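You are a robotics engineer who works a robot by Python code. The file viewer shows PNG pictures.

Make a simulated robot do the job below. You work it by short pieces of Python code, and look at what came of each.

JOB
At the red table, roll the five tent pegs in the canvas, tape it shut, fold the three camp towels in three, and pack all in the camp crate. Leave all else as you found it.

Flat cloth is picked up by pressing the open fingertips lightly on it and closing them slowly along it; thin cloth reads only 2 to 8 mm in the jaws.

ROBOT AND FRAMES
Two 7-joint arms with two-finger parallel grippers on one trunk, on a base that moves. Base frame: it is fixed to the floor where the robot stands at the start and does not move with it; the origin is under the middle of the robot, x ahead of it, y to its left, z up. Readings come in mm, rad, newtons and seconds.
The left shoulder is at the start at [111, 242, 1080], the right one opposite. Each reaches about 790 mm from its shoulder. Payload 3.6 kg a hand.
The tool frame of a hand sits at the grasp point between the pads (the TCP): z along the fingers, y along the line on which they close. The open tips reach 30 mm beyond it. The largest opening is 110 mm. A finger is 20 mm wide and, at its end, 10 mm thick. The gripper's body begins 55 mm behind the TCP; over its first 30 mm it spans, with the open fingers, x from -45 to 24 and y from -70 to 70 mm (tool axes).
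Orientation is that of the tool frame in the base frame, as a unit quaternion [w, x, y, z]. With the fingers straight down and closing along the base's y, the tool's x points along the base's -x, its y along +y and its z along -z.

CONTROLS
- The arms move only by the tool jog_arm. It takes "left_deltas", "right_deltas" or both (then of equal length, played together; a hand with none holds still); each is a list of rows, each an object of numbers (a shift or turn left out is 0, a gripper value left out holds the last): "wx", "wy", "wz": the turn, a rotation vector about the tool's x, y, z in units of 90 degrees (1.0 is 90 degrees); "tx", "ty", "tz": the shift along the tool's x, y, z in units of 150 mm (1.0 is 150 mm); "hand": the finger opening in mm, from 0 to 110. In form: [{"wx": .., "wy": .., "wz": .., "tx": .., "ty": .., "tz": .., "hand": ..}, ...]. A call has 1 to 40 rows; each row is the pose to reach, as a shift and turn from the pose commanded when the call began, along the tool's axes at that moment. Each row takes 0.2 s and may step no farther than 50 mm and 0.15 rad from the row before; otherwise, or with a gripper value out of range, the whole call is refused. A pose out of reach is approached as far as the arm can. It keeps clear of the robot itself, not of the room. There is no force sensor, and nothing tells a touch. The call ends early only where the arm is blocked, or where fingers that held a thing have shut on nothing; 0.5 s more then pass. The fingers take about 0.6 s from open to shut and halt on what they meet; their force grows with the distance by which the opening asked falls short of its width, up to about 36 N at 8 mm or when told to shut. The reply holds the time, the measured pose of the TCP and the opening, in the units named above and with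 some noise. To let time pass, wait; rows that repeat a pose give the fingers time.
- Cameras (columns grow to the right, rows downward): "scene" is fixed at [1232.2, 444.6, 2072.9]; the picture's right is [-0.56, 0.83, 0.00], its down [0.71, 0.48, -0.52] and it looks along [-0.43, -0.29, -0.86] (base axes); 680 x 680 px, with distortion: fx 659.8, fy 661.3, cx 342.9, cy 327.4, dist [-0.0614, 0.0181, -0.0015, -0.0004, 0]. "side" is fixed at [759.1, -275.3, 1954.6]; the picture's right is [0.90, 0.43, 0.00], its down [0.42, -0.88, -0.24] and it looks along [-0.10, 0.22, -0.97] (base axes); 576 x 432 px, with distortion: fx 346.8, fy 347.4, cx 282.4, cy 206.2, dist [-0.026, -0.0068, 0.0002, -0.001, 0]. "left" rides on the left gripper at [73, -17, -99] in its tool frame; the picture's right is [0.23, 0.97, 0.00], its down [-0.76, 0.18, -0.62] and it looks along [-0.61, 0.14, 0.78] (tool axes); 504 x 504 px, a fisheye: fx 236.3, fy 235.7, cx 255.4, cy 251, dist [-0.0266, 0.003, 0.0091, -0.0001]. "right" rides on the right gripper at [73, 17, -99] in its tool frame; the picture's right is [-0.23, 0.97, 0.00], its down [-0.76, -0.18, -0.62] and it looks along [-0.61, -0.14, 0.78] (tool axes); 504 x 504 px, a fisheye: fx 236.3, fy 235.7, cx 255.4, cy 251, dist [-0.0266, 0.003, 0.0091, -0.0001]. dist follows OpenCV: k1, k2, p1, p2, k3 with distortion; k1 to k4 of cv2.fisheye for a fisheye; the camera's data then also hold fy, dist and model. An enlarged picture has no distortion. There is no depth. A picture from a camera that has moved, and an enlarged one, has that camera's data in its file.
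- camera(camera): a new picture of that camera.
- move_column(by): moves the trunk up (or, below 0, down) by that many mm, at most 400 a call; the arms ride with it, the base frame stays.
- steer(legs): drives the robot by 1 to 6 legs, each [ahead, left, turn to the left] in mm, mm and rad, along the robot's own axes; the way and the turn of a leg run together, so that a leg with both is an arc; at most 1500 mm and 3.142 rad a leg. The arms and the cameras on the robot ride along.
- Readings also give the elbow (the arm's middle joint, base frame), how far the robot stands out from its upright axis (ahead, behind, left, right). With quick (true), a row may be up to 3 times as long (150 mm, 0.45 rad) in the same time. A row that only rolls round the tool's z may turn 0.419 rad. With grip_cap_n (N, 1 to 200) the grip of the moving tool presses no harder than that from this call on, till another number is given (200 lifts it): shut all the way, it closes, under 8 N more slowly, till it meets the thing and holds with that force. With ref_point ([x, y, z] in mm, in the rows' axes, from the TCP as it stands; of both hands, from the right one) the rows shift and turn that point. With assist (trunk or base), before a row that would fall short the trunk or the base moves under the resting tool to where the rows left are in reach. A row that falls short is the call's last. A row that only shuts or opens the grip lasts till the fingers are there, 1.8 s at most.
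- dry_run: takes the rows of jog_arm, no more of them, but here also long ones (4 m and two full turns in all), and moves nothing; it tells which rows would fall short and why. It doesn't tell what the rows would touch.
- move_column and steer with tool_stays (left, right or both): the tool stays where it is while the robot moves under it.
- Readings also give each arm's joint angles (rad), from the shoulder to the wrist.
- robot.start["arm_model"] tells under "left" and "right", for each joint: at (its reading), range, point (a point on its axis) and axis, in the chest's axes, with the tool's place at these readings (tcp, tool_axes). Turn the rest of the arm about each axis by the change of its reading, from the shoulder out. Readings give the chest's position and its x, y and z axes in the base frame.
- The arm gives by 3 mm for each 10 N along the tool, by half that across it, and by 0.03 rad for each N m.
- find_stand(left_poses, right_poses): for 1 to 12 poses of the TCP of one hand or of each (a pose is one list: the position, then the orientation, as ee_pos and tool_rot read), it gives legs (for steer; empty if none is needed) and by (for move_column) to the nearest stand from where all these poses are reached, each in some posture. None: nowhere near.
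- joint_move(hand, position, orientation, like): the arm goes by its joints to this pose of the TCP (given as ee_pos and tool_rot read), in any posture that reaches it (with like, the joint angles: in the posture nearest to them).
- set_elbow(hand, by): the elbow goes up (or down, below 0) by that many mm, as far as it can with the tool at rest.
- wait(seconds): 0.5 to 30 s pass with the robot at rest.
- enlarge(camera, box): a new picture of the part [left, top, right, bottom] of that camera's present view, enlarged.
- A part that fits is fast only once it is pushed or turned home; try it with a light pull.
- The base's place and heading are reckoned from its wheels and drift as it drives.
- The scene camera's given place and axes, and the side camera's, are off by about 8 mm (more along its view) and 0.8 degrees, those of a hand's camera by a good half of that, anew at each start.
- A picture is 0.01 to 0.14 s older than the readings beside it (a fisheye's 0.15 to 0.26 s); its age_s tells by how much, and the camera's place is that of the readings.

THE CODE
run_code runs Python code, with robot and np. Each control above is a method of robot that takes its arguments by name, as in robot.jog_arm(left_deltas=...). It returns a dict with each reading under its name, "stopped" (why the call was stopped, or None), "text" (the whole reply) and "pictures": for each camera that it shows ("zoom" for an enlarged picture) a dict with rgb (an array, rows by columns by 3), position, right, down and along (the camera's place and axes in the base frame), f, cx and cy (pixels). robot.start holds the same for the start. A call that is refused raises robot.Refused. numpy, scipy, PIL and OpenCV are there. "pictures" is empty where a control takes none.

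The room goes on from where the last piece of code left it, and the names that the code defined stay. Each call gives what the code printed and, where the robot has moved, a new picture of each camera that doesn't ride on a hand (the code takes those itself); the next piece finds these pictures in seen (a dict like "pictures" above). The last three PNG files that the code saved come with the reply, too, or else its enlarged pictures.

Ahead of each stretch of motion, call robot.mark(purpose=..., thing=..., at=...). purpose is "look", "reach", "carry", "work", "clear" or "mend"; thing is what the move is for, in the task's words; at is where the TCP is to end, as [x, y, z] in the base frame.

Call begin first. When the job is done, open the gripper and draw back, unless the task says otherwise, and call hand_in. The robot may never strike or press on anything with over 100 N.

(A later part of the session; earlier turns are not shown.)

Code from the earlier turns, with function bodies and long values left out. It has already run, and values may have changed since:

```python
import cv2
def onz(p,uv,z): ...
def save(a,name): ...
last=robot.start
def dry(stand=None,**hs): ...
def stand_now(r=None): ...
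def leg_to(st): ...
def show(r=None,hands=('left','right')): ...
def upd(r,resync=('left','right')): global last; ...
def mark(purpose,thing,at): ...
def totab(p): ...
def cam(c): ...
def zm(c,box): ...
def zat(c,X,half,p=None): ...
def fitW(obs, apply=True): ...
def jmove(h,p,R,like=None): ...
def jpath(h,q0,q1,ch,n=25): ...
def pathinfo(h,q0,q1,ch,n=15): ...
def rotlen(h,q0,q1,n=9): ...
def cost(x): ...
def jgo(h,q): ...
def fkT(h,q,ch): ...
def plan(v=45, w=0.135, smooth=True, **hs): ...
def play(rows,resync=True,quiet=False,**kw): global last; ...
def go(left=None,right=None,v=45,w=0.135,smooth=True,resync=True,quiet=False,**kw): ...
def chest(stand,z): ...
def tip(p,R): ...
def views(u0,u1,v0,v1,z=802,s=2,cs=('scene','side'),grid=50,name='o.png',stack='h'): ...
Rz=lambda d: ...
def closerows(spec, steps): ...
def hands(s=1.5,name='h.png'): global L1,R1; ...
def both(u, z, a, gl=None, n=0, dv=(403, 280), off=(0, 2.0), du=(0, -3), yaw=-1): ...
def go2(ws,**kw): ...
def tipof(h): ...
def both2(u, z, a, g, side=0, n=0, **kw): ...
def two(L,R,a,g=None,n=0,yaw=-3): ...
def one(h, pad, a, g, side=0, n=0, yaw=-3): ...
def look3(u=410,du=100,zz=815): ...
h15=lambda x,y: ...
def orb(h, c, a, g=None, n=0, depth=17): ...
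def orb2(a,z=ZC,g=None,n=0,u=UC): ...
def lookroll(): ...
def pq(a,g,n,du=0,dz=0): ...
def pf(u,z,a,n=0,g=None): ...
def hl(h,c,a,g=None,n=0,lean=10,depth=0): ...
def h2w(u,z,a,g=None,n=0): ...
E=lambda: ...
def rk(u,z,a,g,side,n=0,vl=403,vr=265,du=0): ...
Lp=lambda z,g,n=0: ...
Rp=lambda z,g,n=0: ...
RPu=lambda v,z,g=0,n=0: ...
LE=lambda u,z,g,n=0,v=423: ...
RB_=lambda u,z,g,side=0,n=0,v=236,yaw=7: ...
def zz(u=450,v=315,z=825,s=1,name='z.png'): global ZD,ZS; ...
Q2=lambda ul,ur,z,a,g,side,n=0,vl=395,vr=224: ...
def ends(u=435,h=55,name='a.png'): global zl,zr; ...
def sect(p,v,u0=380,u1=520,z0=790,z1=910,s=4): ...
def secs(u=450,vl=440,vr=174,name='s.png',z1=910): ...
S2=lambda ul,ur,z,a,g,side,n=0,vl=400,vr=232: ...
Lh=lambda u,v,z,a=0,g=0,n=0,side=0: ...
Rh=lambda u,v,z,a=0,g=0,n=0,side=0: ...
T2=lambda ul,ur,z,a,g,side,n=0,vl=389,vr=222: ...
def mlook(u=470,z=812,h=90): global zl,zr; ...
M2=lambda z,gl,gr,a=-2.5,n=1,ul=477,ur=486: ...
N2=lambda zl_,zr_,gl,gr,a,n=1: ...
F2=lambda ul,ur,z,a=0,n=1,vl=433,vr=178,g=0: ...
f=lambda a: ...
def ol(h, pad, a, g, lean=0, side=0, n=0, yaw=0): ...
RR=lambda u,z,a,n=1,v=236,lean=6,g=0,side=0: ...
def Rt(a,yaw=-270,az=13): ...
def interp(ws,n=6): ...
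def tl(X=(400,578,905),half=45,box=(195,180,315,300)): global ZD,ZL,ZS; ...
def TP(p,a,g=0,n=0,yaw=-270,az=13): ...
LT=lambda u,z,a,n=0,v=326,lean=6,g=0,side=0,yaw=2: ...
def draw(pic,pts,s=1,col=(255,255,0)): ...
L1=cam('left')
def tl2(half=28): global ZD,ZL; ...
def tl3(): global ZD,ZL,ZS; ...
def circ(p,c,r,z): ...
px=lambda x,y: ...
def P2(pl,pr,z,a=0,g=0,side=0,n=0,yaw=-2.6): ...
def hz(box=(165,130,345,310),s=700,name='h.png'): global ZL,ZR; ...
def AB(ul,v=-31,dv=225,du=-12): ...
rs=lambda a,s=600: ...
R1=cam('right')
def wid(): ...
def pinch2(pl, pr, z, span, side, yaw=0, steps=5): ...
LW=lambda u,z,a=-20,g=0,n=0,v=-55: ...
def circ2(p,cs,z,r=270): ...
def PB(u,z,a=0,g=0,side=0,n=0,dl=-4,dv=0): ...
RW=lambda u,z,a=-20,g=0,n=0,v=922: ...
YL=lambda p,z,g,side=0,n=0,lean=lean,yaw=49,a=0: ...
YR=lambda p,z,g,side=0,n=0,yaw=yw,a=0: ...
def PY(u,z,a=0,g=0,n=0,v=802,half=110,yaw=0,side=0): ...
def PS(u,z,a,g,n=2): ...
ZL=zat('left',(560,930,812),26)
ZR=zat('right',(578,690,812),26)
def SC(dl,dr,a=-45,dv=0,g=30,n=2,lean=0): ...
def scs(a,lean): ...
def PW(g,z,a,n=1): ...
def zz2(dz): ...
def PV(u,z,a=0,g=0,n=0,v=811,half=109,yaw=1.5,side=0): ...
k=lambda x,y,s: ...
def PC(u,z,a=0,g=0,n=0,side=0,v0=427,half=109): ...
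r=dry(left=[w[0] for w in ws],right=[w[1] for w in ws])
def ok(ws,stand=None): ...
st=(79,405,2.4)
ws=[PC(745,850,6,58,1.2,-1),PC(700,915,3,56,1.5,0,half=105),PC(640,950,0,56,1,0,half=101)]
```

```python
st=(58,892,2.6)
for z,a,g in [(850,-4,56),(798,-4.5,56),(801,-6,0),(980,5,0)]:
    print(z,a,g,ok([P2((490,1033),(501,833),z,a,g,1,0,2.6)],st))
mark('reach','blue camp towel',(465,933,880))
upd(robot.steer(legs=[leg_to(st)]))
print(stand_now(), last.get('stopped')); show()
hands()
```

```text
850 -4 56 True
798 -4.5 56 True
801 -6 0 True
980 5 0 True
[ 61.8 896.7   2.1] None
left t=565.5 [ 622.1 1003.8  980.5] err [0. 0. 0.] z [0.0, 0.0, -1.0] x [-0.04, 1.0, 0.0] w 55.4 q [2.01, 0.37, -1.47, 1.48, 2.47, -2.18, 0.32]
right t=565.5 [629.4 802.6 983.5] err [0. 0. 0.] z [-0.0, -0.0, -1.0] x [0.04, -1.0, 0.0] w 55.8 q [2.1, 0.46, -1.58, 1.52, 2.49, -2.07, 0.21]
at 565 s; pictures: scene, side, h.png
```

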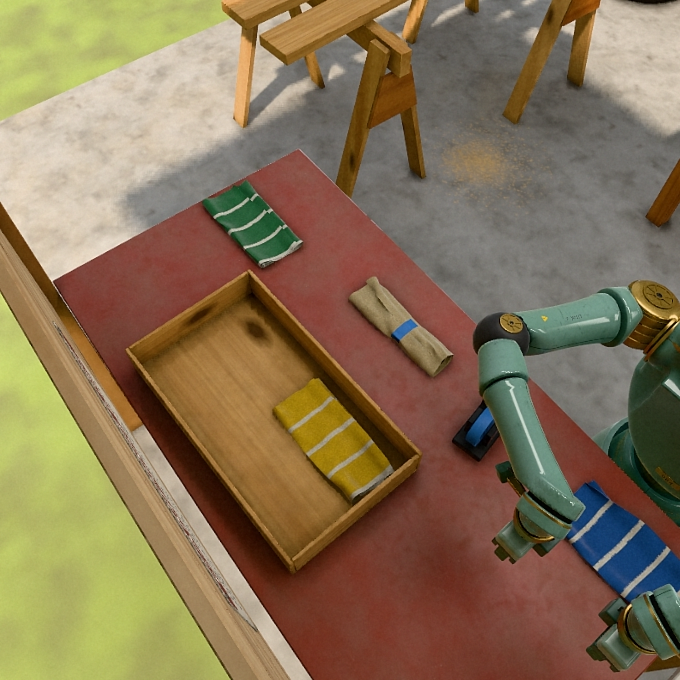

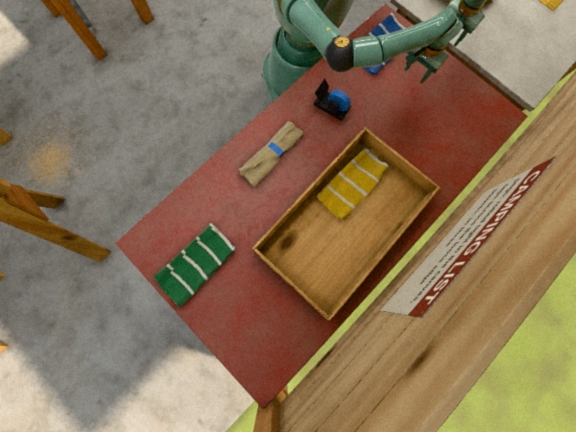

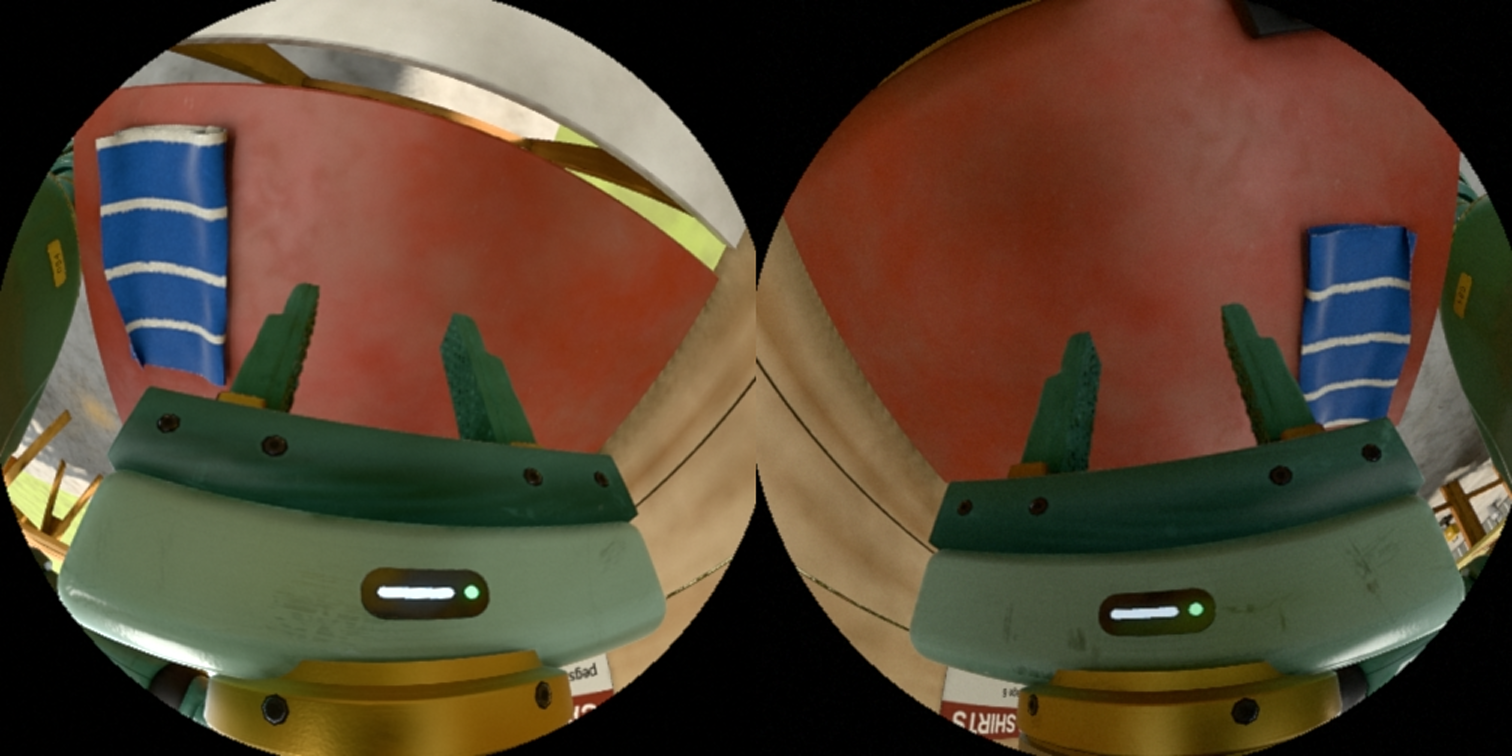

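```python
print('L',[onz(L1,px(*p),810).round(0) for p in [(227,127),(228,175),(228,213),(225,383)]])
print('R',[onz(R1,px(p[0]-756,p[1]),808).round(0) for p in [(1309,228),(1307,265),(1305,298)]])
pl,pr=(489,1037),(500,832)
ws=[P2((560,1025),(568,822),905,-2,56,1,0,2.6),P2(pl,pr,832,-4.5,56,1,2.5,2.6)]
assert ok(ws)
go2(ws,resync=False)
hz((130,100,380,350))
```

```text
L [array([ 484., 1067.,  810.]), array([ 491., 1028.,  810.]), array([496., 996., 810.]), array([498., 813., 810.])]
R [array([494., 805., 808.]), array([496., 840., 808.]), array([497., 872., 808.])]
left t=567.8 [ 464.  1036.6  863.6] err [ 0.5  0.8 -0.5] z [-0.08, -0.0, -1.0] x [-0.04, 1.0, 0.0] w 55.4 q [1.79, 0.66, -1.55, 2.2, 2.23, -1.94, 0.6]
right t=567.8 [475.4 832.  866.8] err [ 1.   1.2 -0.8] z [-0.07, -0.0, -1.0] x [0.04, -1.0, -0.0] w 55.8 q [1.93, 0.51, -1.68, 2.12, 2.22, -1.77, 0.57]
at 568 s; pictures: scene, side, h.png
```

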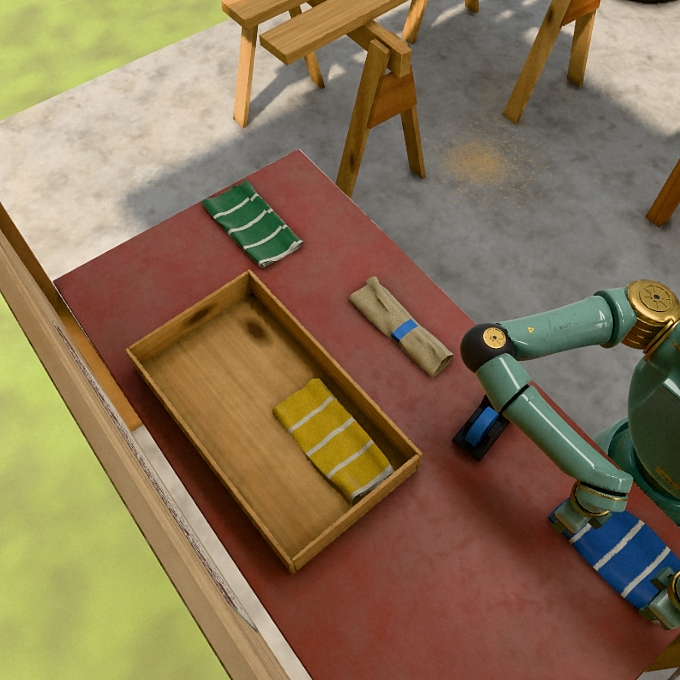

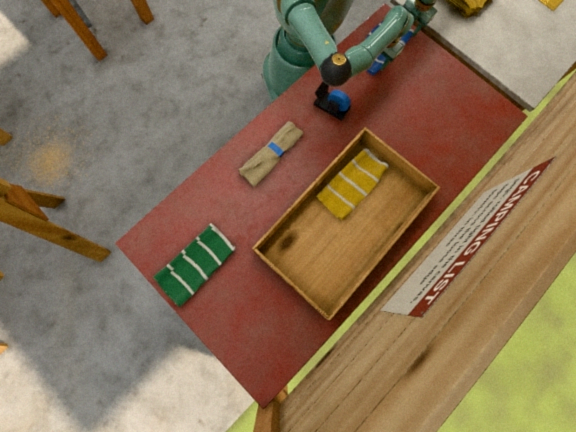

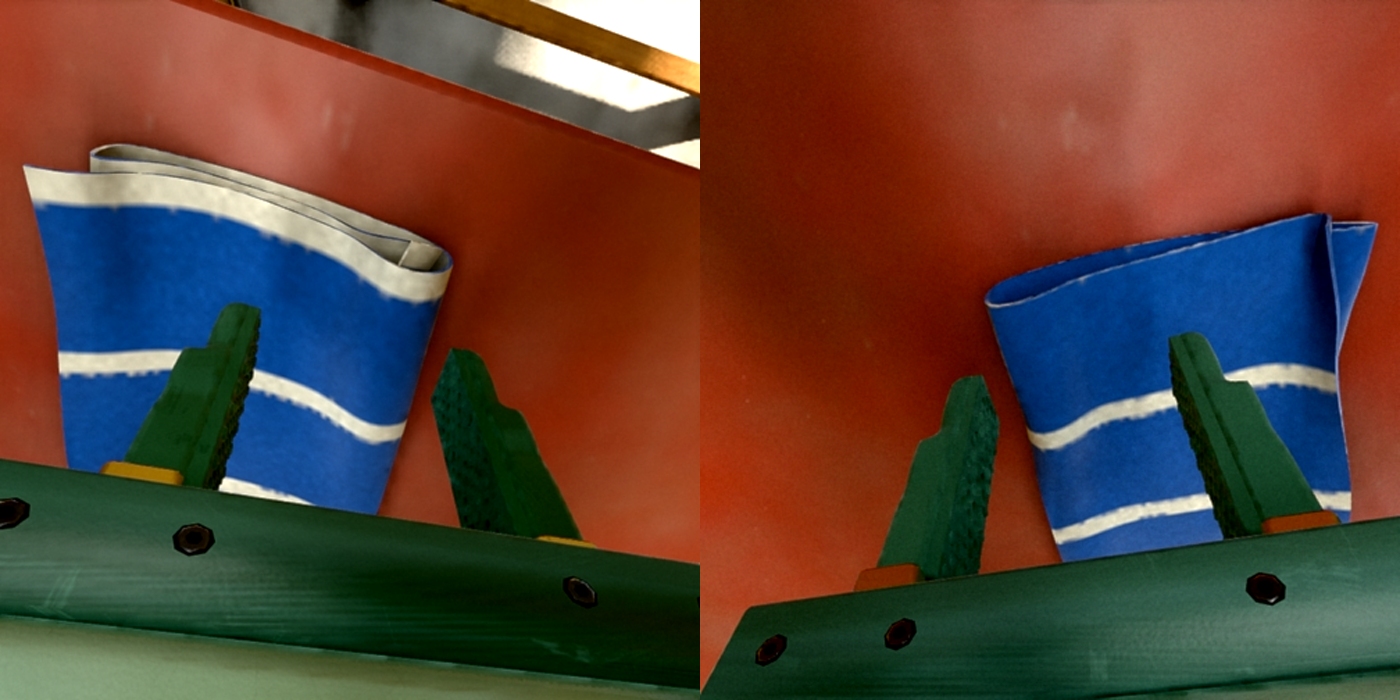

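```python
kl=lambda x,y:k(x,y,700); kr=lambda x,y:k(x-700,y,700)
print('L',[onz(ZL,kl(*p),808).round(1) for p in [(453,262),(432,340),(405,430)]], 'inner edge',onz(ZL,kl(410,241),803).round(1))
print('R',[onz(ZR,kr(*p),806).round(1) for p in [(986,300),(1005,365),(1030,440)]])
```

```text
L [array([ 484.7, 1064.1,  808. ]), array([ 488.2, 1037.1,  808. ]), array([492.2, 997.3, 808. ])] inner edge [ 470.3 1064.9  803. ]
R [array([497.2, 811.7, 806. ]), array([497. , 837.2, 806. ]), array([495.5, 873.4, 806. ])]
at 568 s; pictures: none, as the robot has not moved
```

```python
pl,pr=(491.5,1035),(500,836)
go2([P2(pl,pr,812,-4.5,56,1,1,2.6),P2(pl,pr,(797.8,799.3),-4.5,56,1,2,2.6)],resync=False,quiet=True)
print('E',E())
hz((130,100,380,350),name='h0.png')
```

```text
E [1.1, 0.2]
at 569 s; pictures: scene, side, h0.png
```

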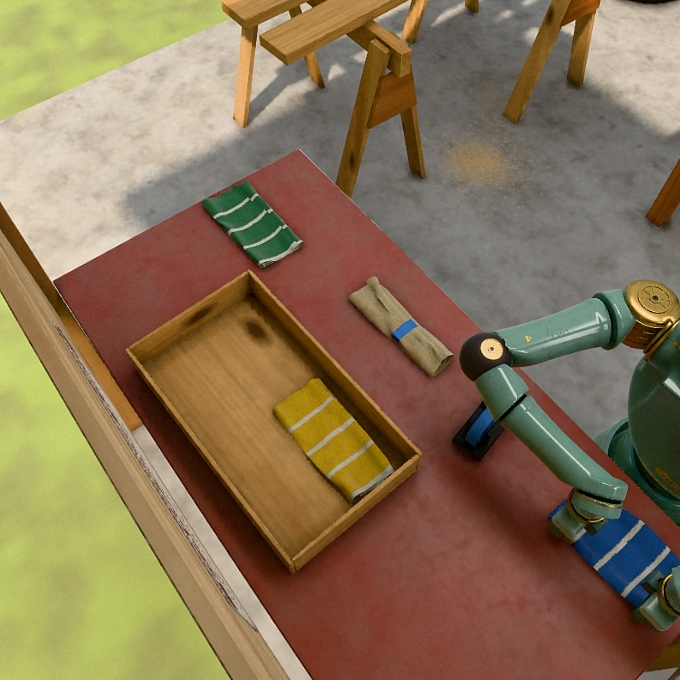

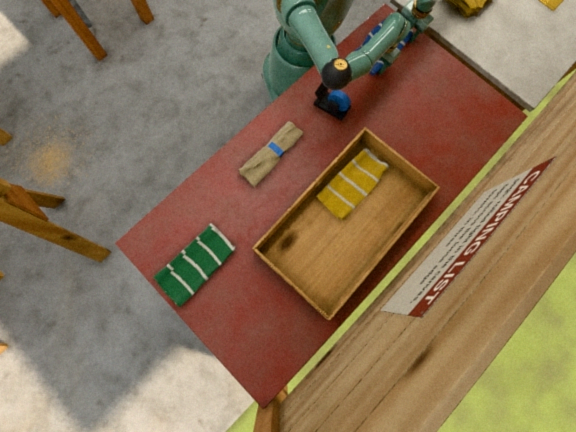

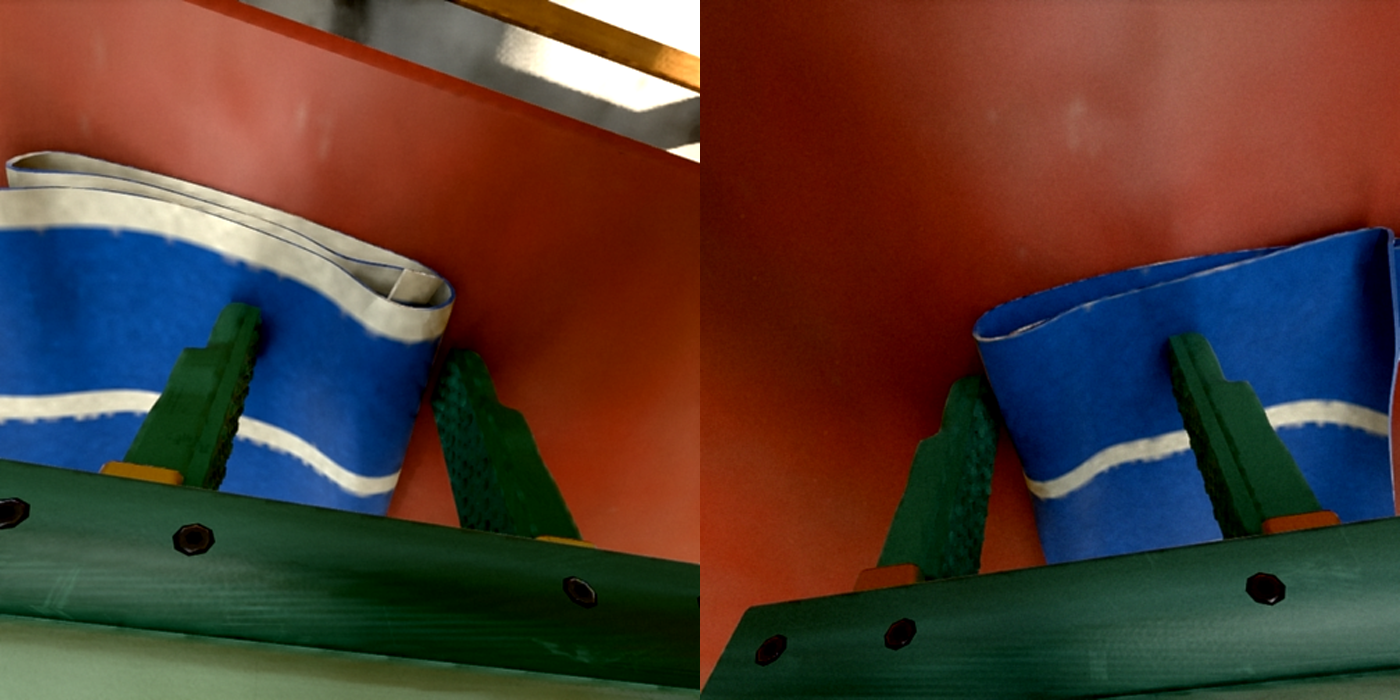

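```python
def packpinch(pl,pr,z0,yaw,side=1):
    gs=[47,38,29,20,10,0]; dz=[0,.1,.3,.8,2,3.3]; aa=[5.3,6.3,7.8,9,9,6]
    ws=[P2(pl,pr,(z0[0]+d,z0[1]+d),-side*a,g,side,1 if g>0 else 2,yaw) for g,d,a in zip(gs,dz,aa)]
    go2(ws,resync=False,smooth=False,quiet=True); print('w',wid(),'E',E())
packpinch(pl,pr,(797.8,798.7),2.6)
hz((130,100,380,350))
```

```text
w [7.9, 8.6] E [2.0, 1.2]
at 571 s; pictures: scene, side, h.png
```

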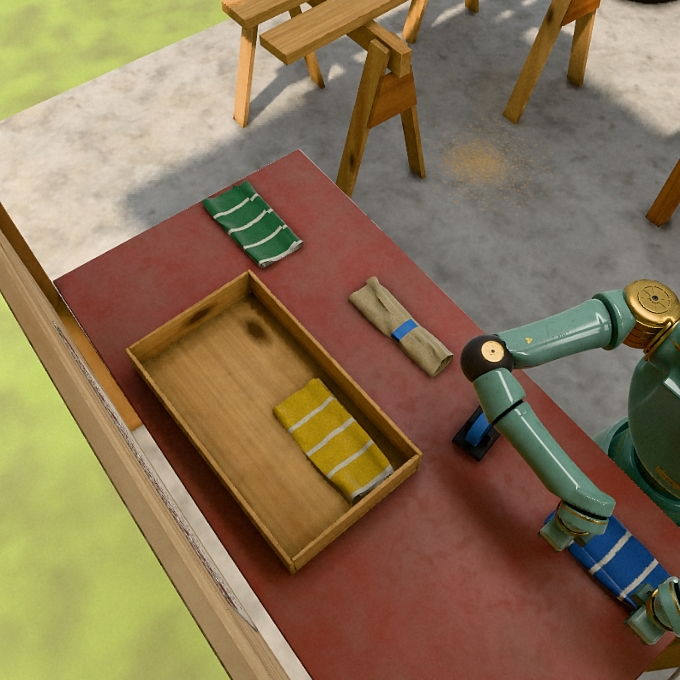

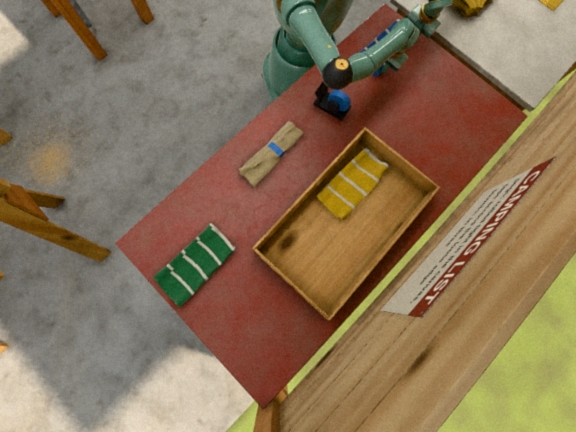

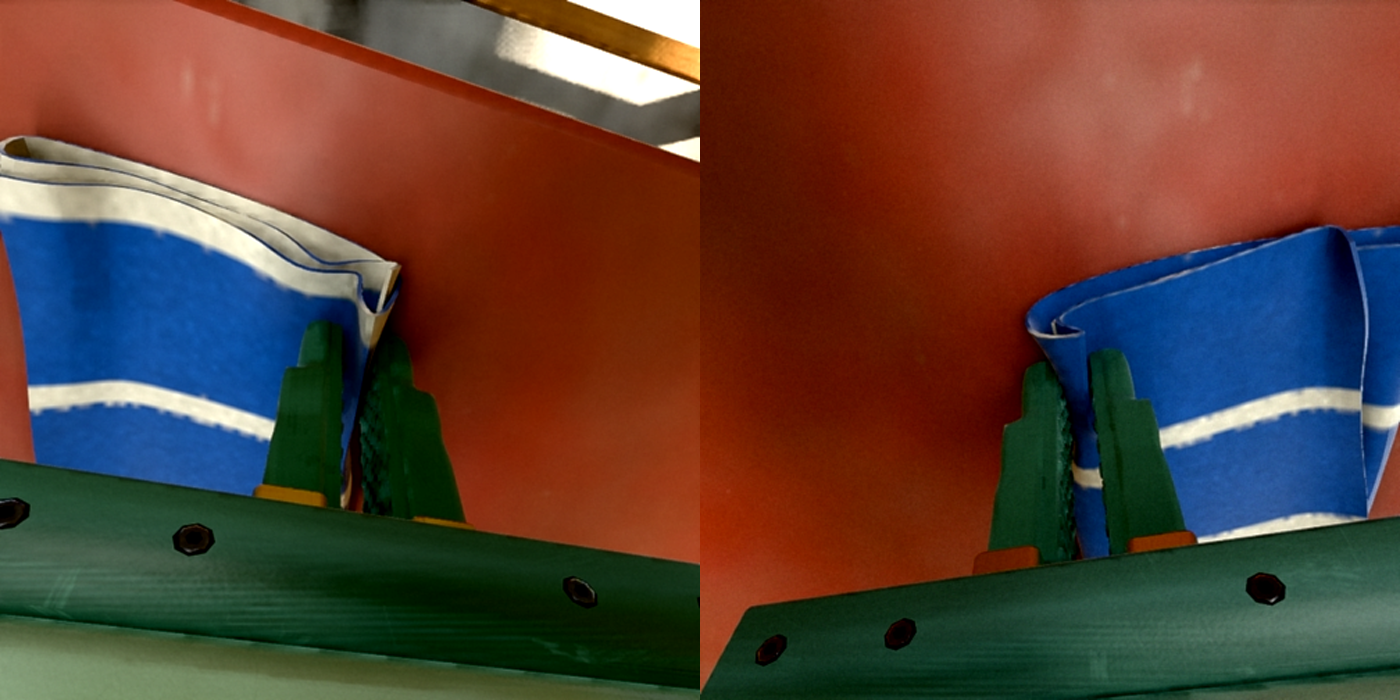

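```python
hz((190,160,310,280),s=900)
views(330,560,780,1090,z=804,s=3,grid=20,name='b.png')
r=robot.wait(seconds=0.5) if False else None
print(last['left_width'],last['right_width'])
z=robot.camera(camera='left'); print({k_:z[k_] for k_ in z if 'width' in k_})
```

```text
7.9 8.6
{}
at 571 s; pictures: h.png, b.png
```

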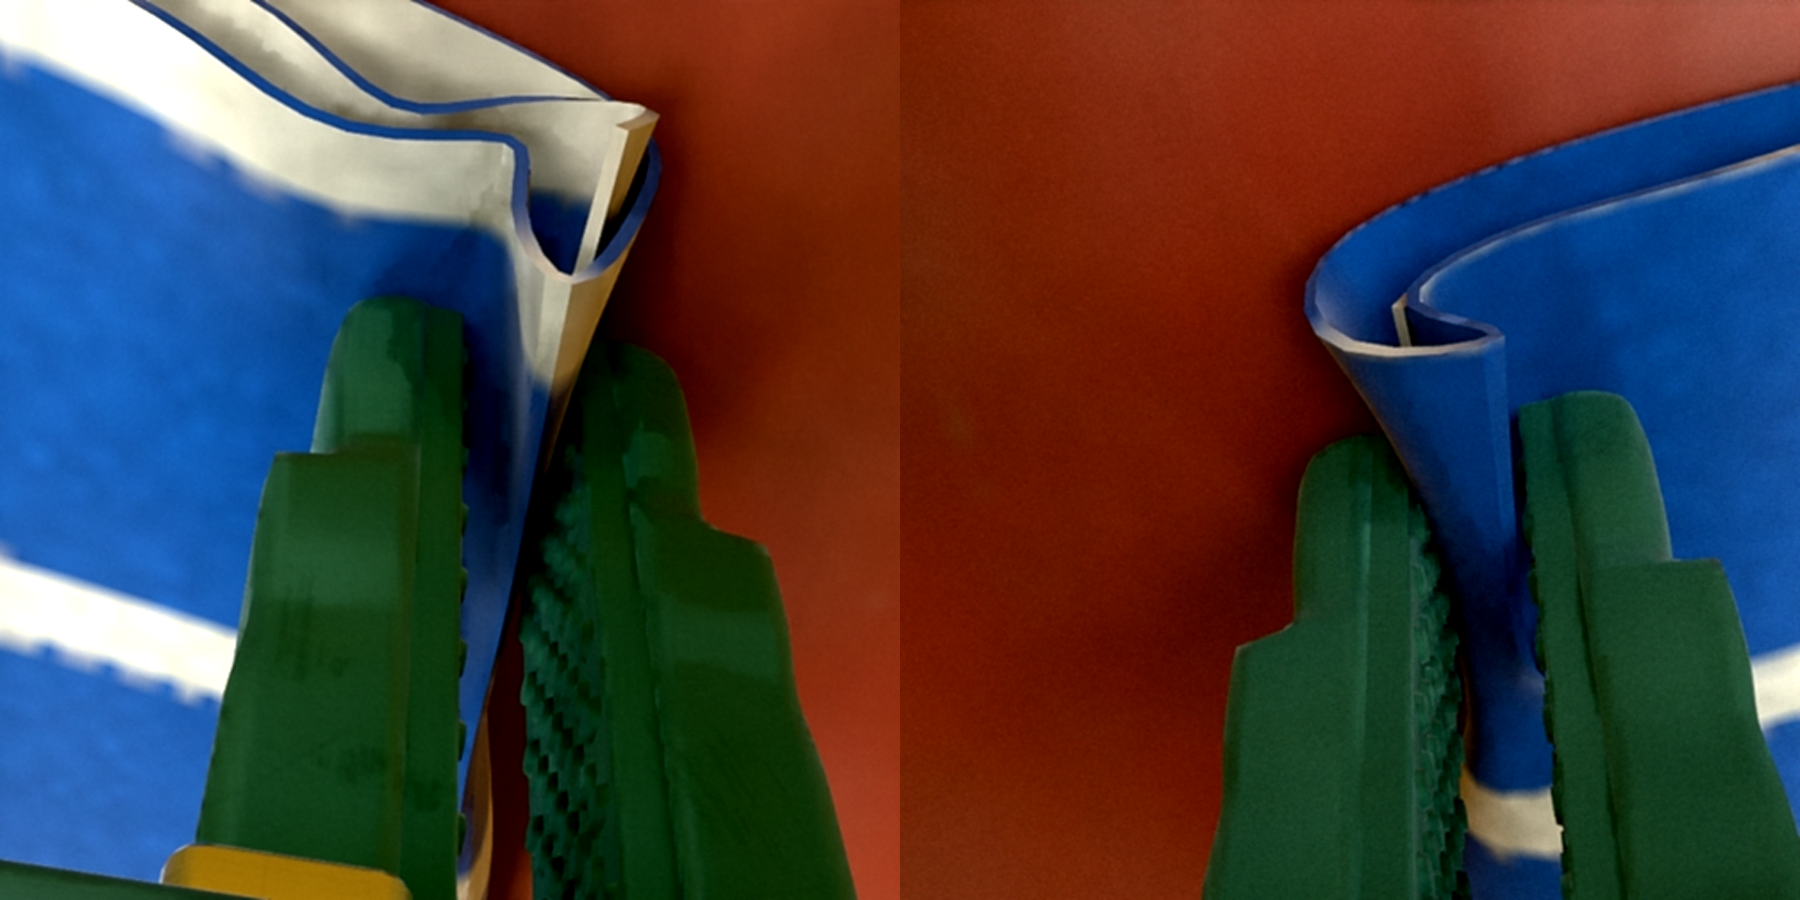

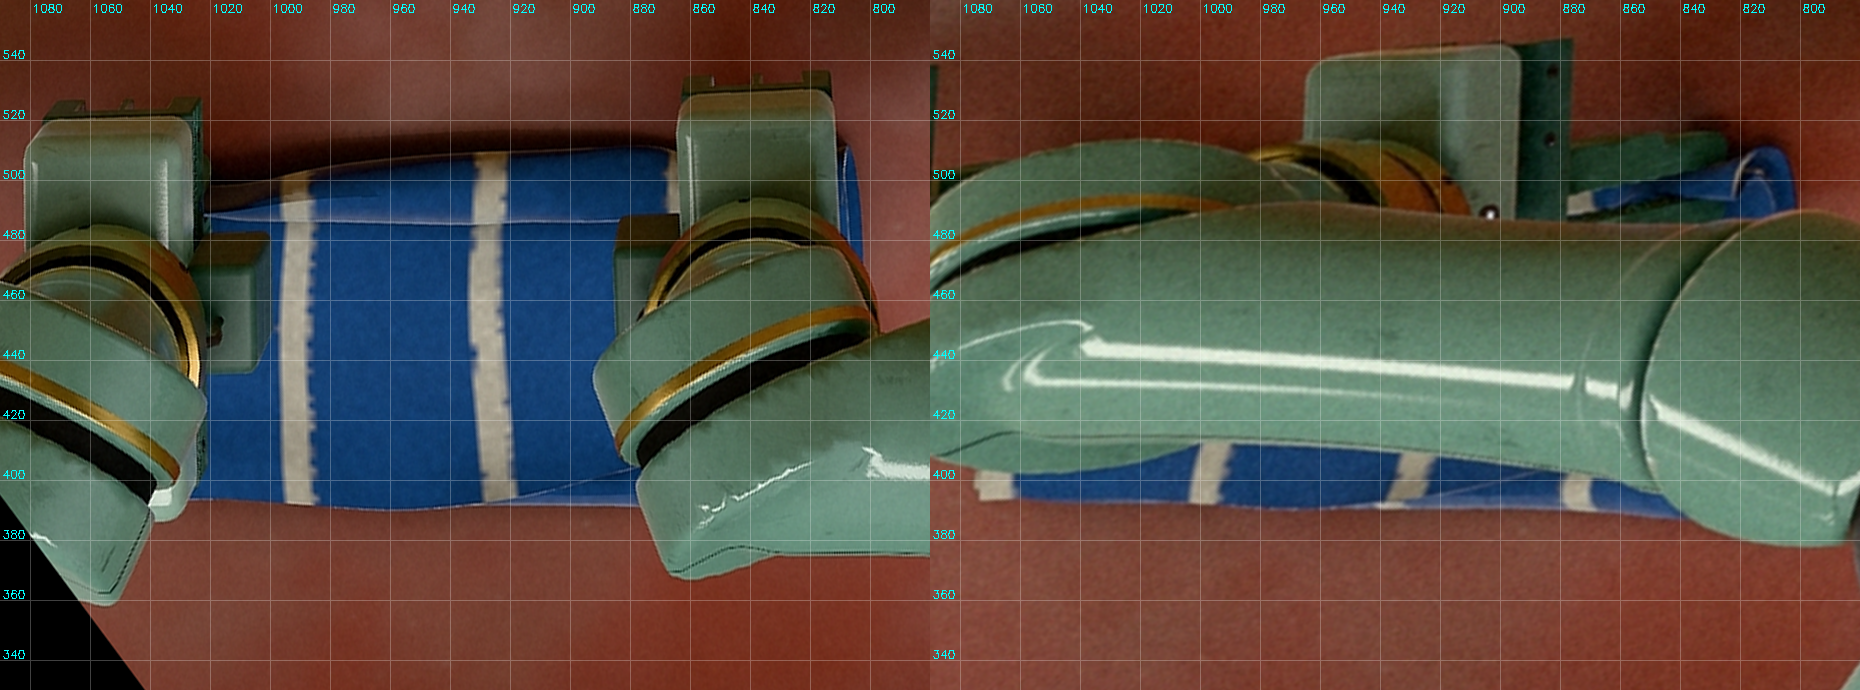

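```python
def PB(u,z,a=0,g=0,n=0,v=935.5,side=0,yaw=2.45): return PY(u,z,a,g,n,v,99.6,yaw,side)
mark('carry','blue camp towel',(810,438,930))
go2([PB(494,815,-5,n=1.5),PB(488,850,-2,n=1.5)],resync=False)
print(wid())
hz((160,130,340,310),s=800)
```

```text
left t=572.3 [ 484.8 1036.3  880.2] err [0.  1.3 0.2] z [-0.03, 0.0, -1.0] x [-0.04, 1.0, 0.0] w 3.3 q [1.84, 0.65, -1.54, 2.15, 2.25, -1.95, 0.57]
right t=572.3 [493.5 836.9 883.5] err [0.2 0.9 0. ] z [-0.04, -0.0, -1.0] x [0.04, -1.0, 0.0] w 3.3 q [1.96, 0.49, -1.66, 2.07, 2.24, -1.81, 0.56]
[3.3, 3.3]
at 572 s; pictures: scene, side, h.png
```

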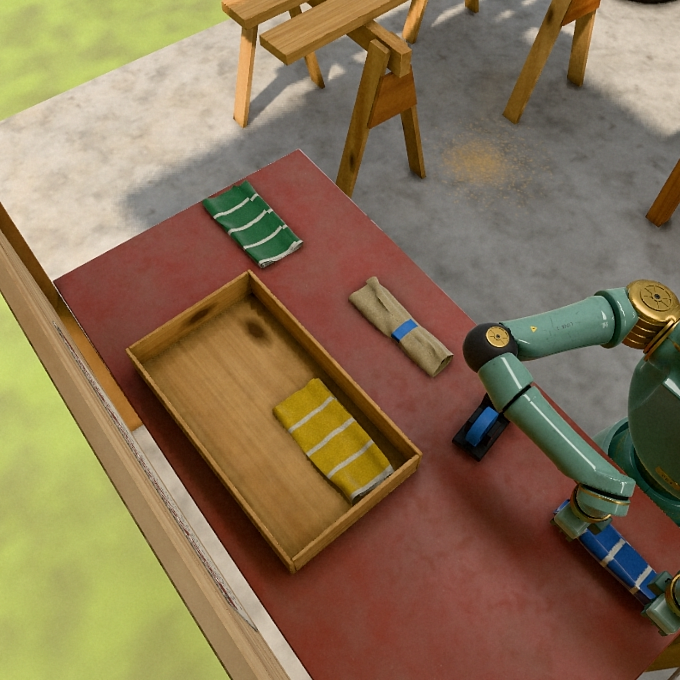

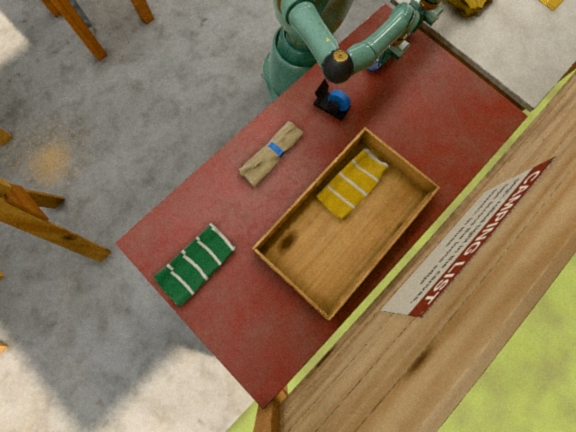

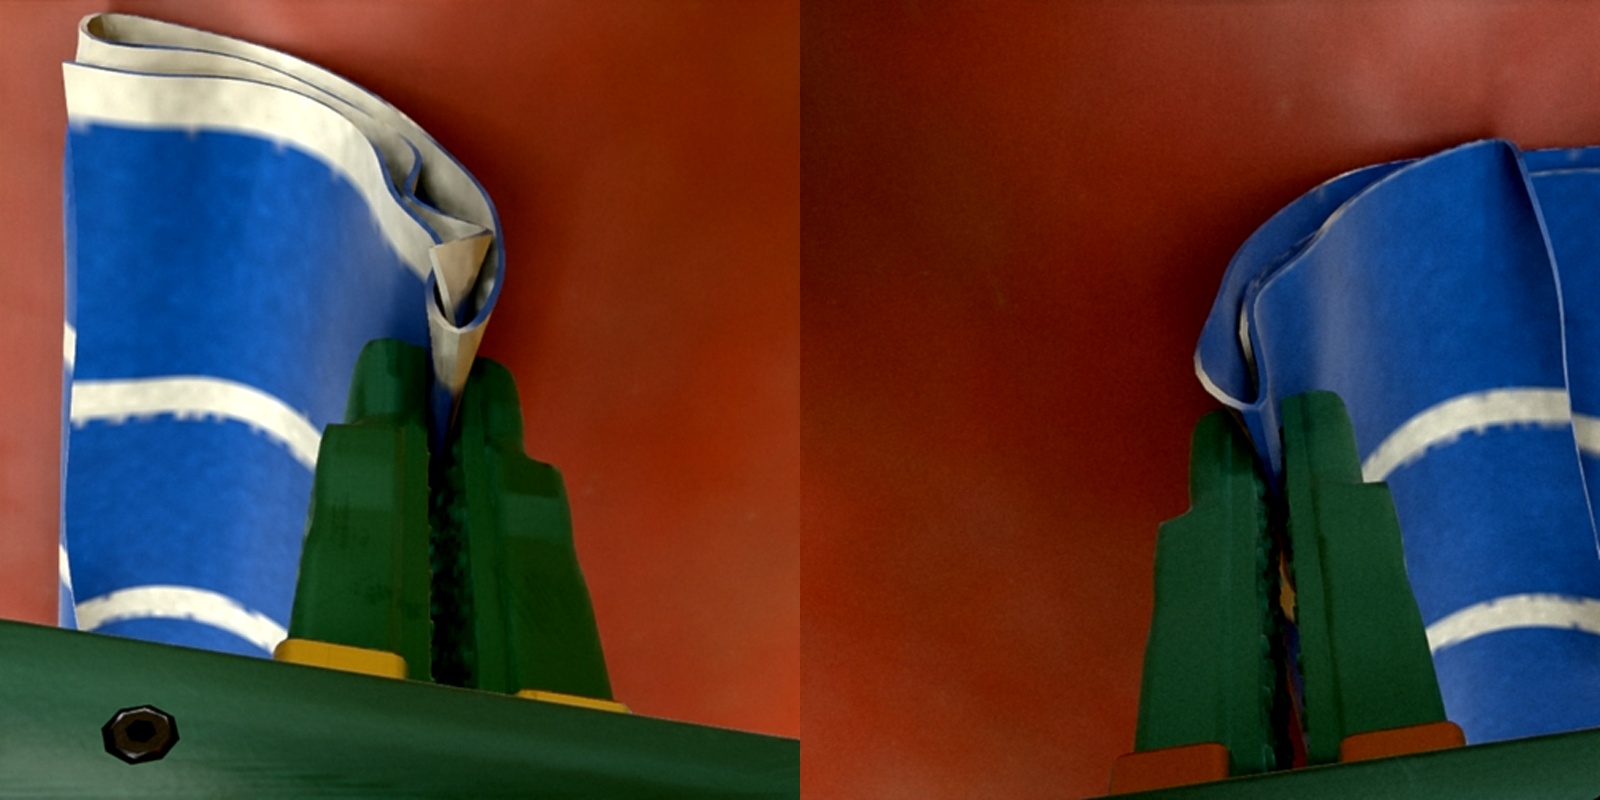

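```python
ws=[PB(492,900,0,n=1.6),PB(530,960,3,n=2),PB(640,1010,9,v=930,n=3),PB(760,1025,16,v=924,n=3.3)]
assert ok(ws)
go2(ws,resync=False)
print(wid())
hz((160,130,340,310),s=800)
views(600,900,740,1100,z=960,s=2,grid=50,name='b.png')
```

```text
left t=575.0 [ 747.6 1024.3 1053.8] err [ 0.1  1.1 -0. ] z [0.27, 0.01, -0.96] x [-0.04, 1.0, -0.0] w 3.3 q [2.04, 0.17, -1.28, 0.92, 2.08, -2.16, -0.1]
right t=575.0 [ 756.2  824.3 1057.7] err [0.2 0.1 0.4] z [0.27, 0.01, -0.96] x [0.04, -1.0, 0.0] w 3.3 q [2.12, 0.16, -1.44, 0.87, 2.18, -2.05, -0.18]
[3.3, 3.3]
at 576 s; pictures: scene, side, h.png, b.png
```

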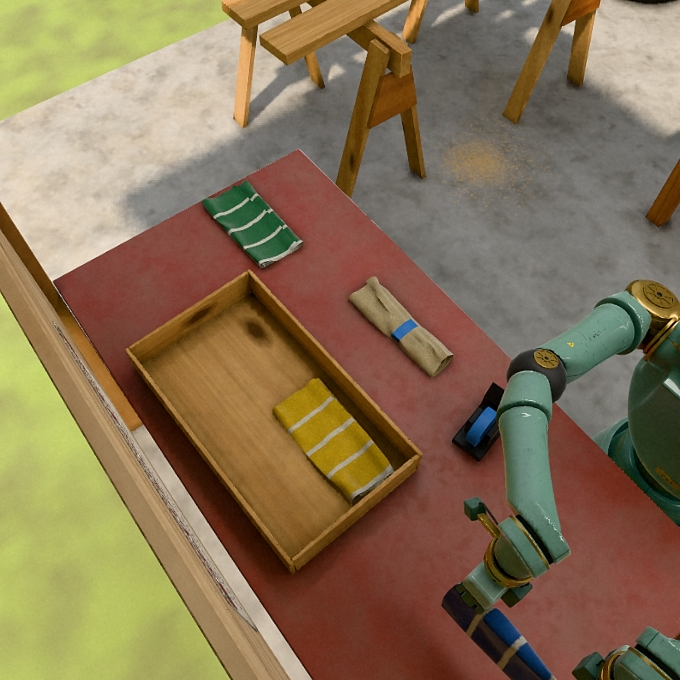

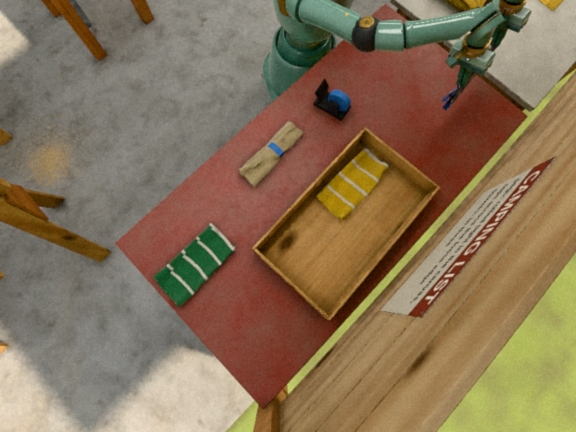

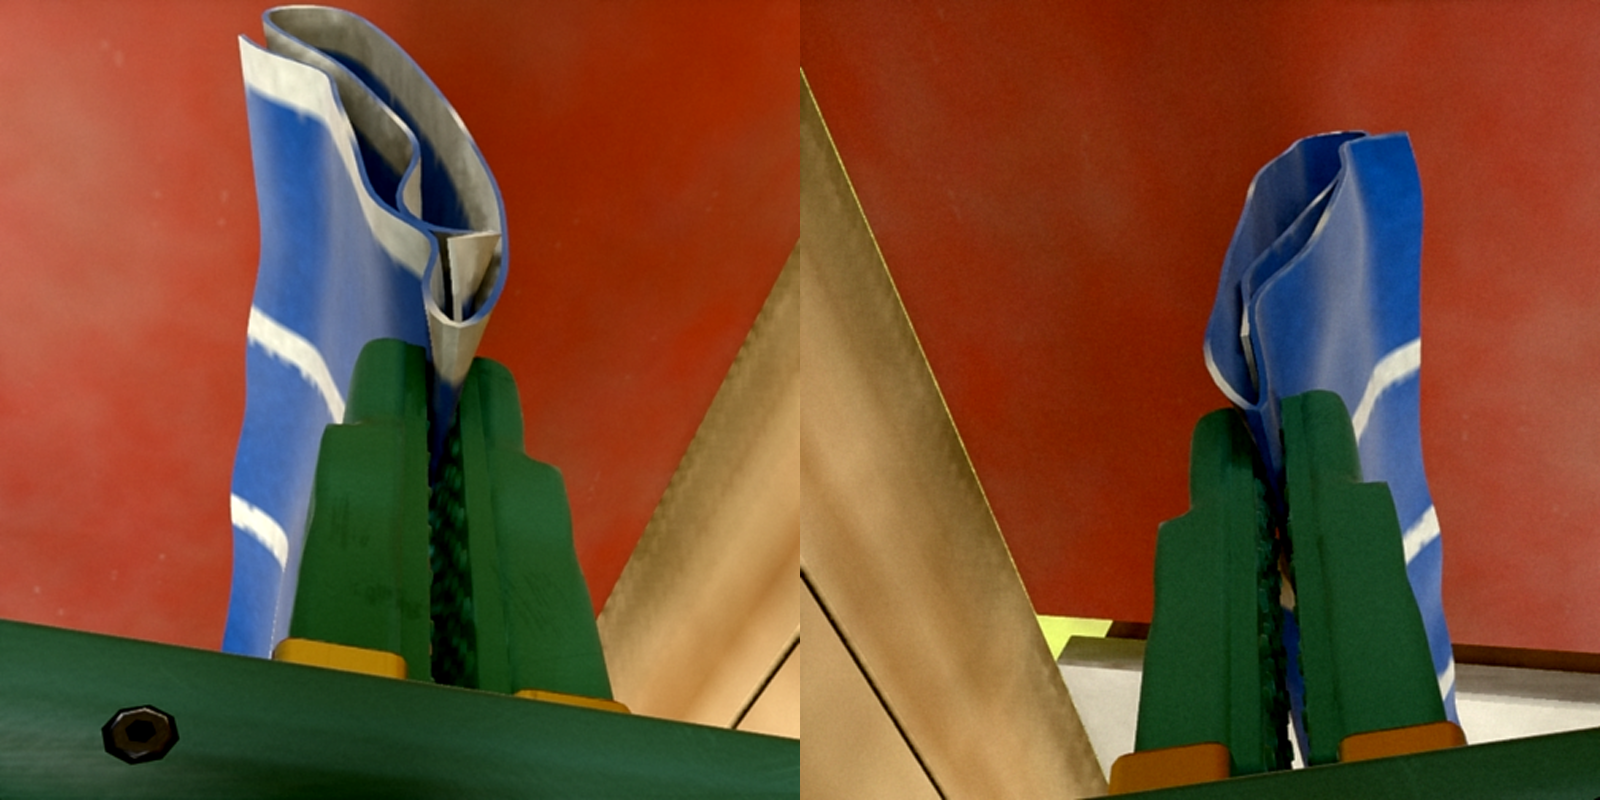

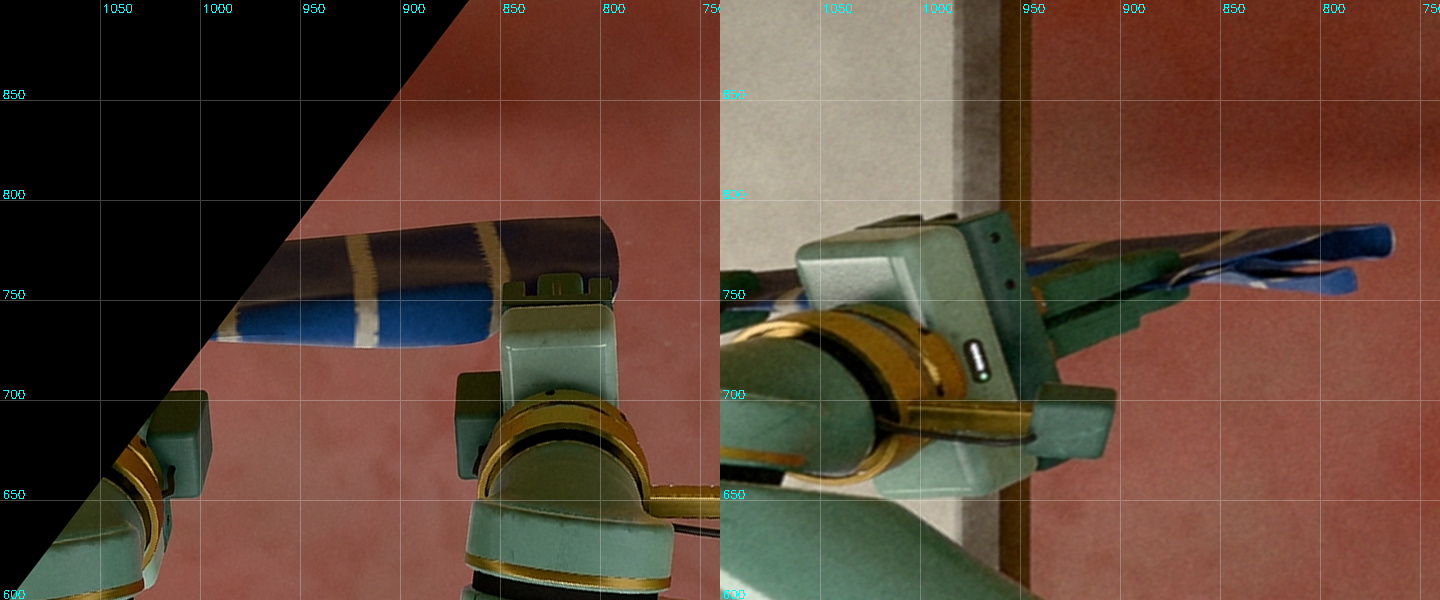

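```python
upd(robot.steer(legs=[leg_to((81,402,2.4))]))
print(stand_now(), last.get('stopped')); show(); print(wid())
Z=zm('left',[130,90,390,350]); Z2=zm('right',[130,90,390,350])
save(np.hstack([cv2.resize(f(Z['rgb']),(900,900),interpolation=cv2.INTER_CUBIC),cv2.resize(f(Z2['rgb']),(900,900),interpolation=cv2.INTER_CUBIC)]),'h.png')
```

```text
[ 84.9 414.1   2.6] None
left t=579.2 [ 766.7  541.7 1053.6] err [0. 0. 0.] z [0.28, 0.01, -0.96] x [-0.05, 1.0, -0.0] w 3.3 q [2.04, 0.17, -1.28, 0.92, 2.08, -2.16, -0.1]
right t=579.2 [ 776.6  341.9 1056.7] err [0. 0. 0.] z [0.27, 0.01, -0.96] x [0.05, -1.0, 0.0] w 3.3 q [2.12, 0.16, -1.44, 0.88, 2.18, -2.05, -0.18]
[3.3, 3.3]
at 579 s; pictures: scene, side, h.png
```

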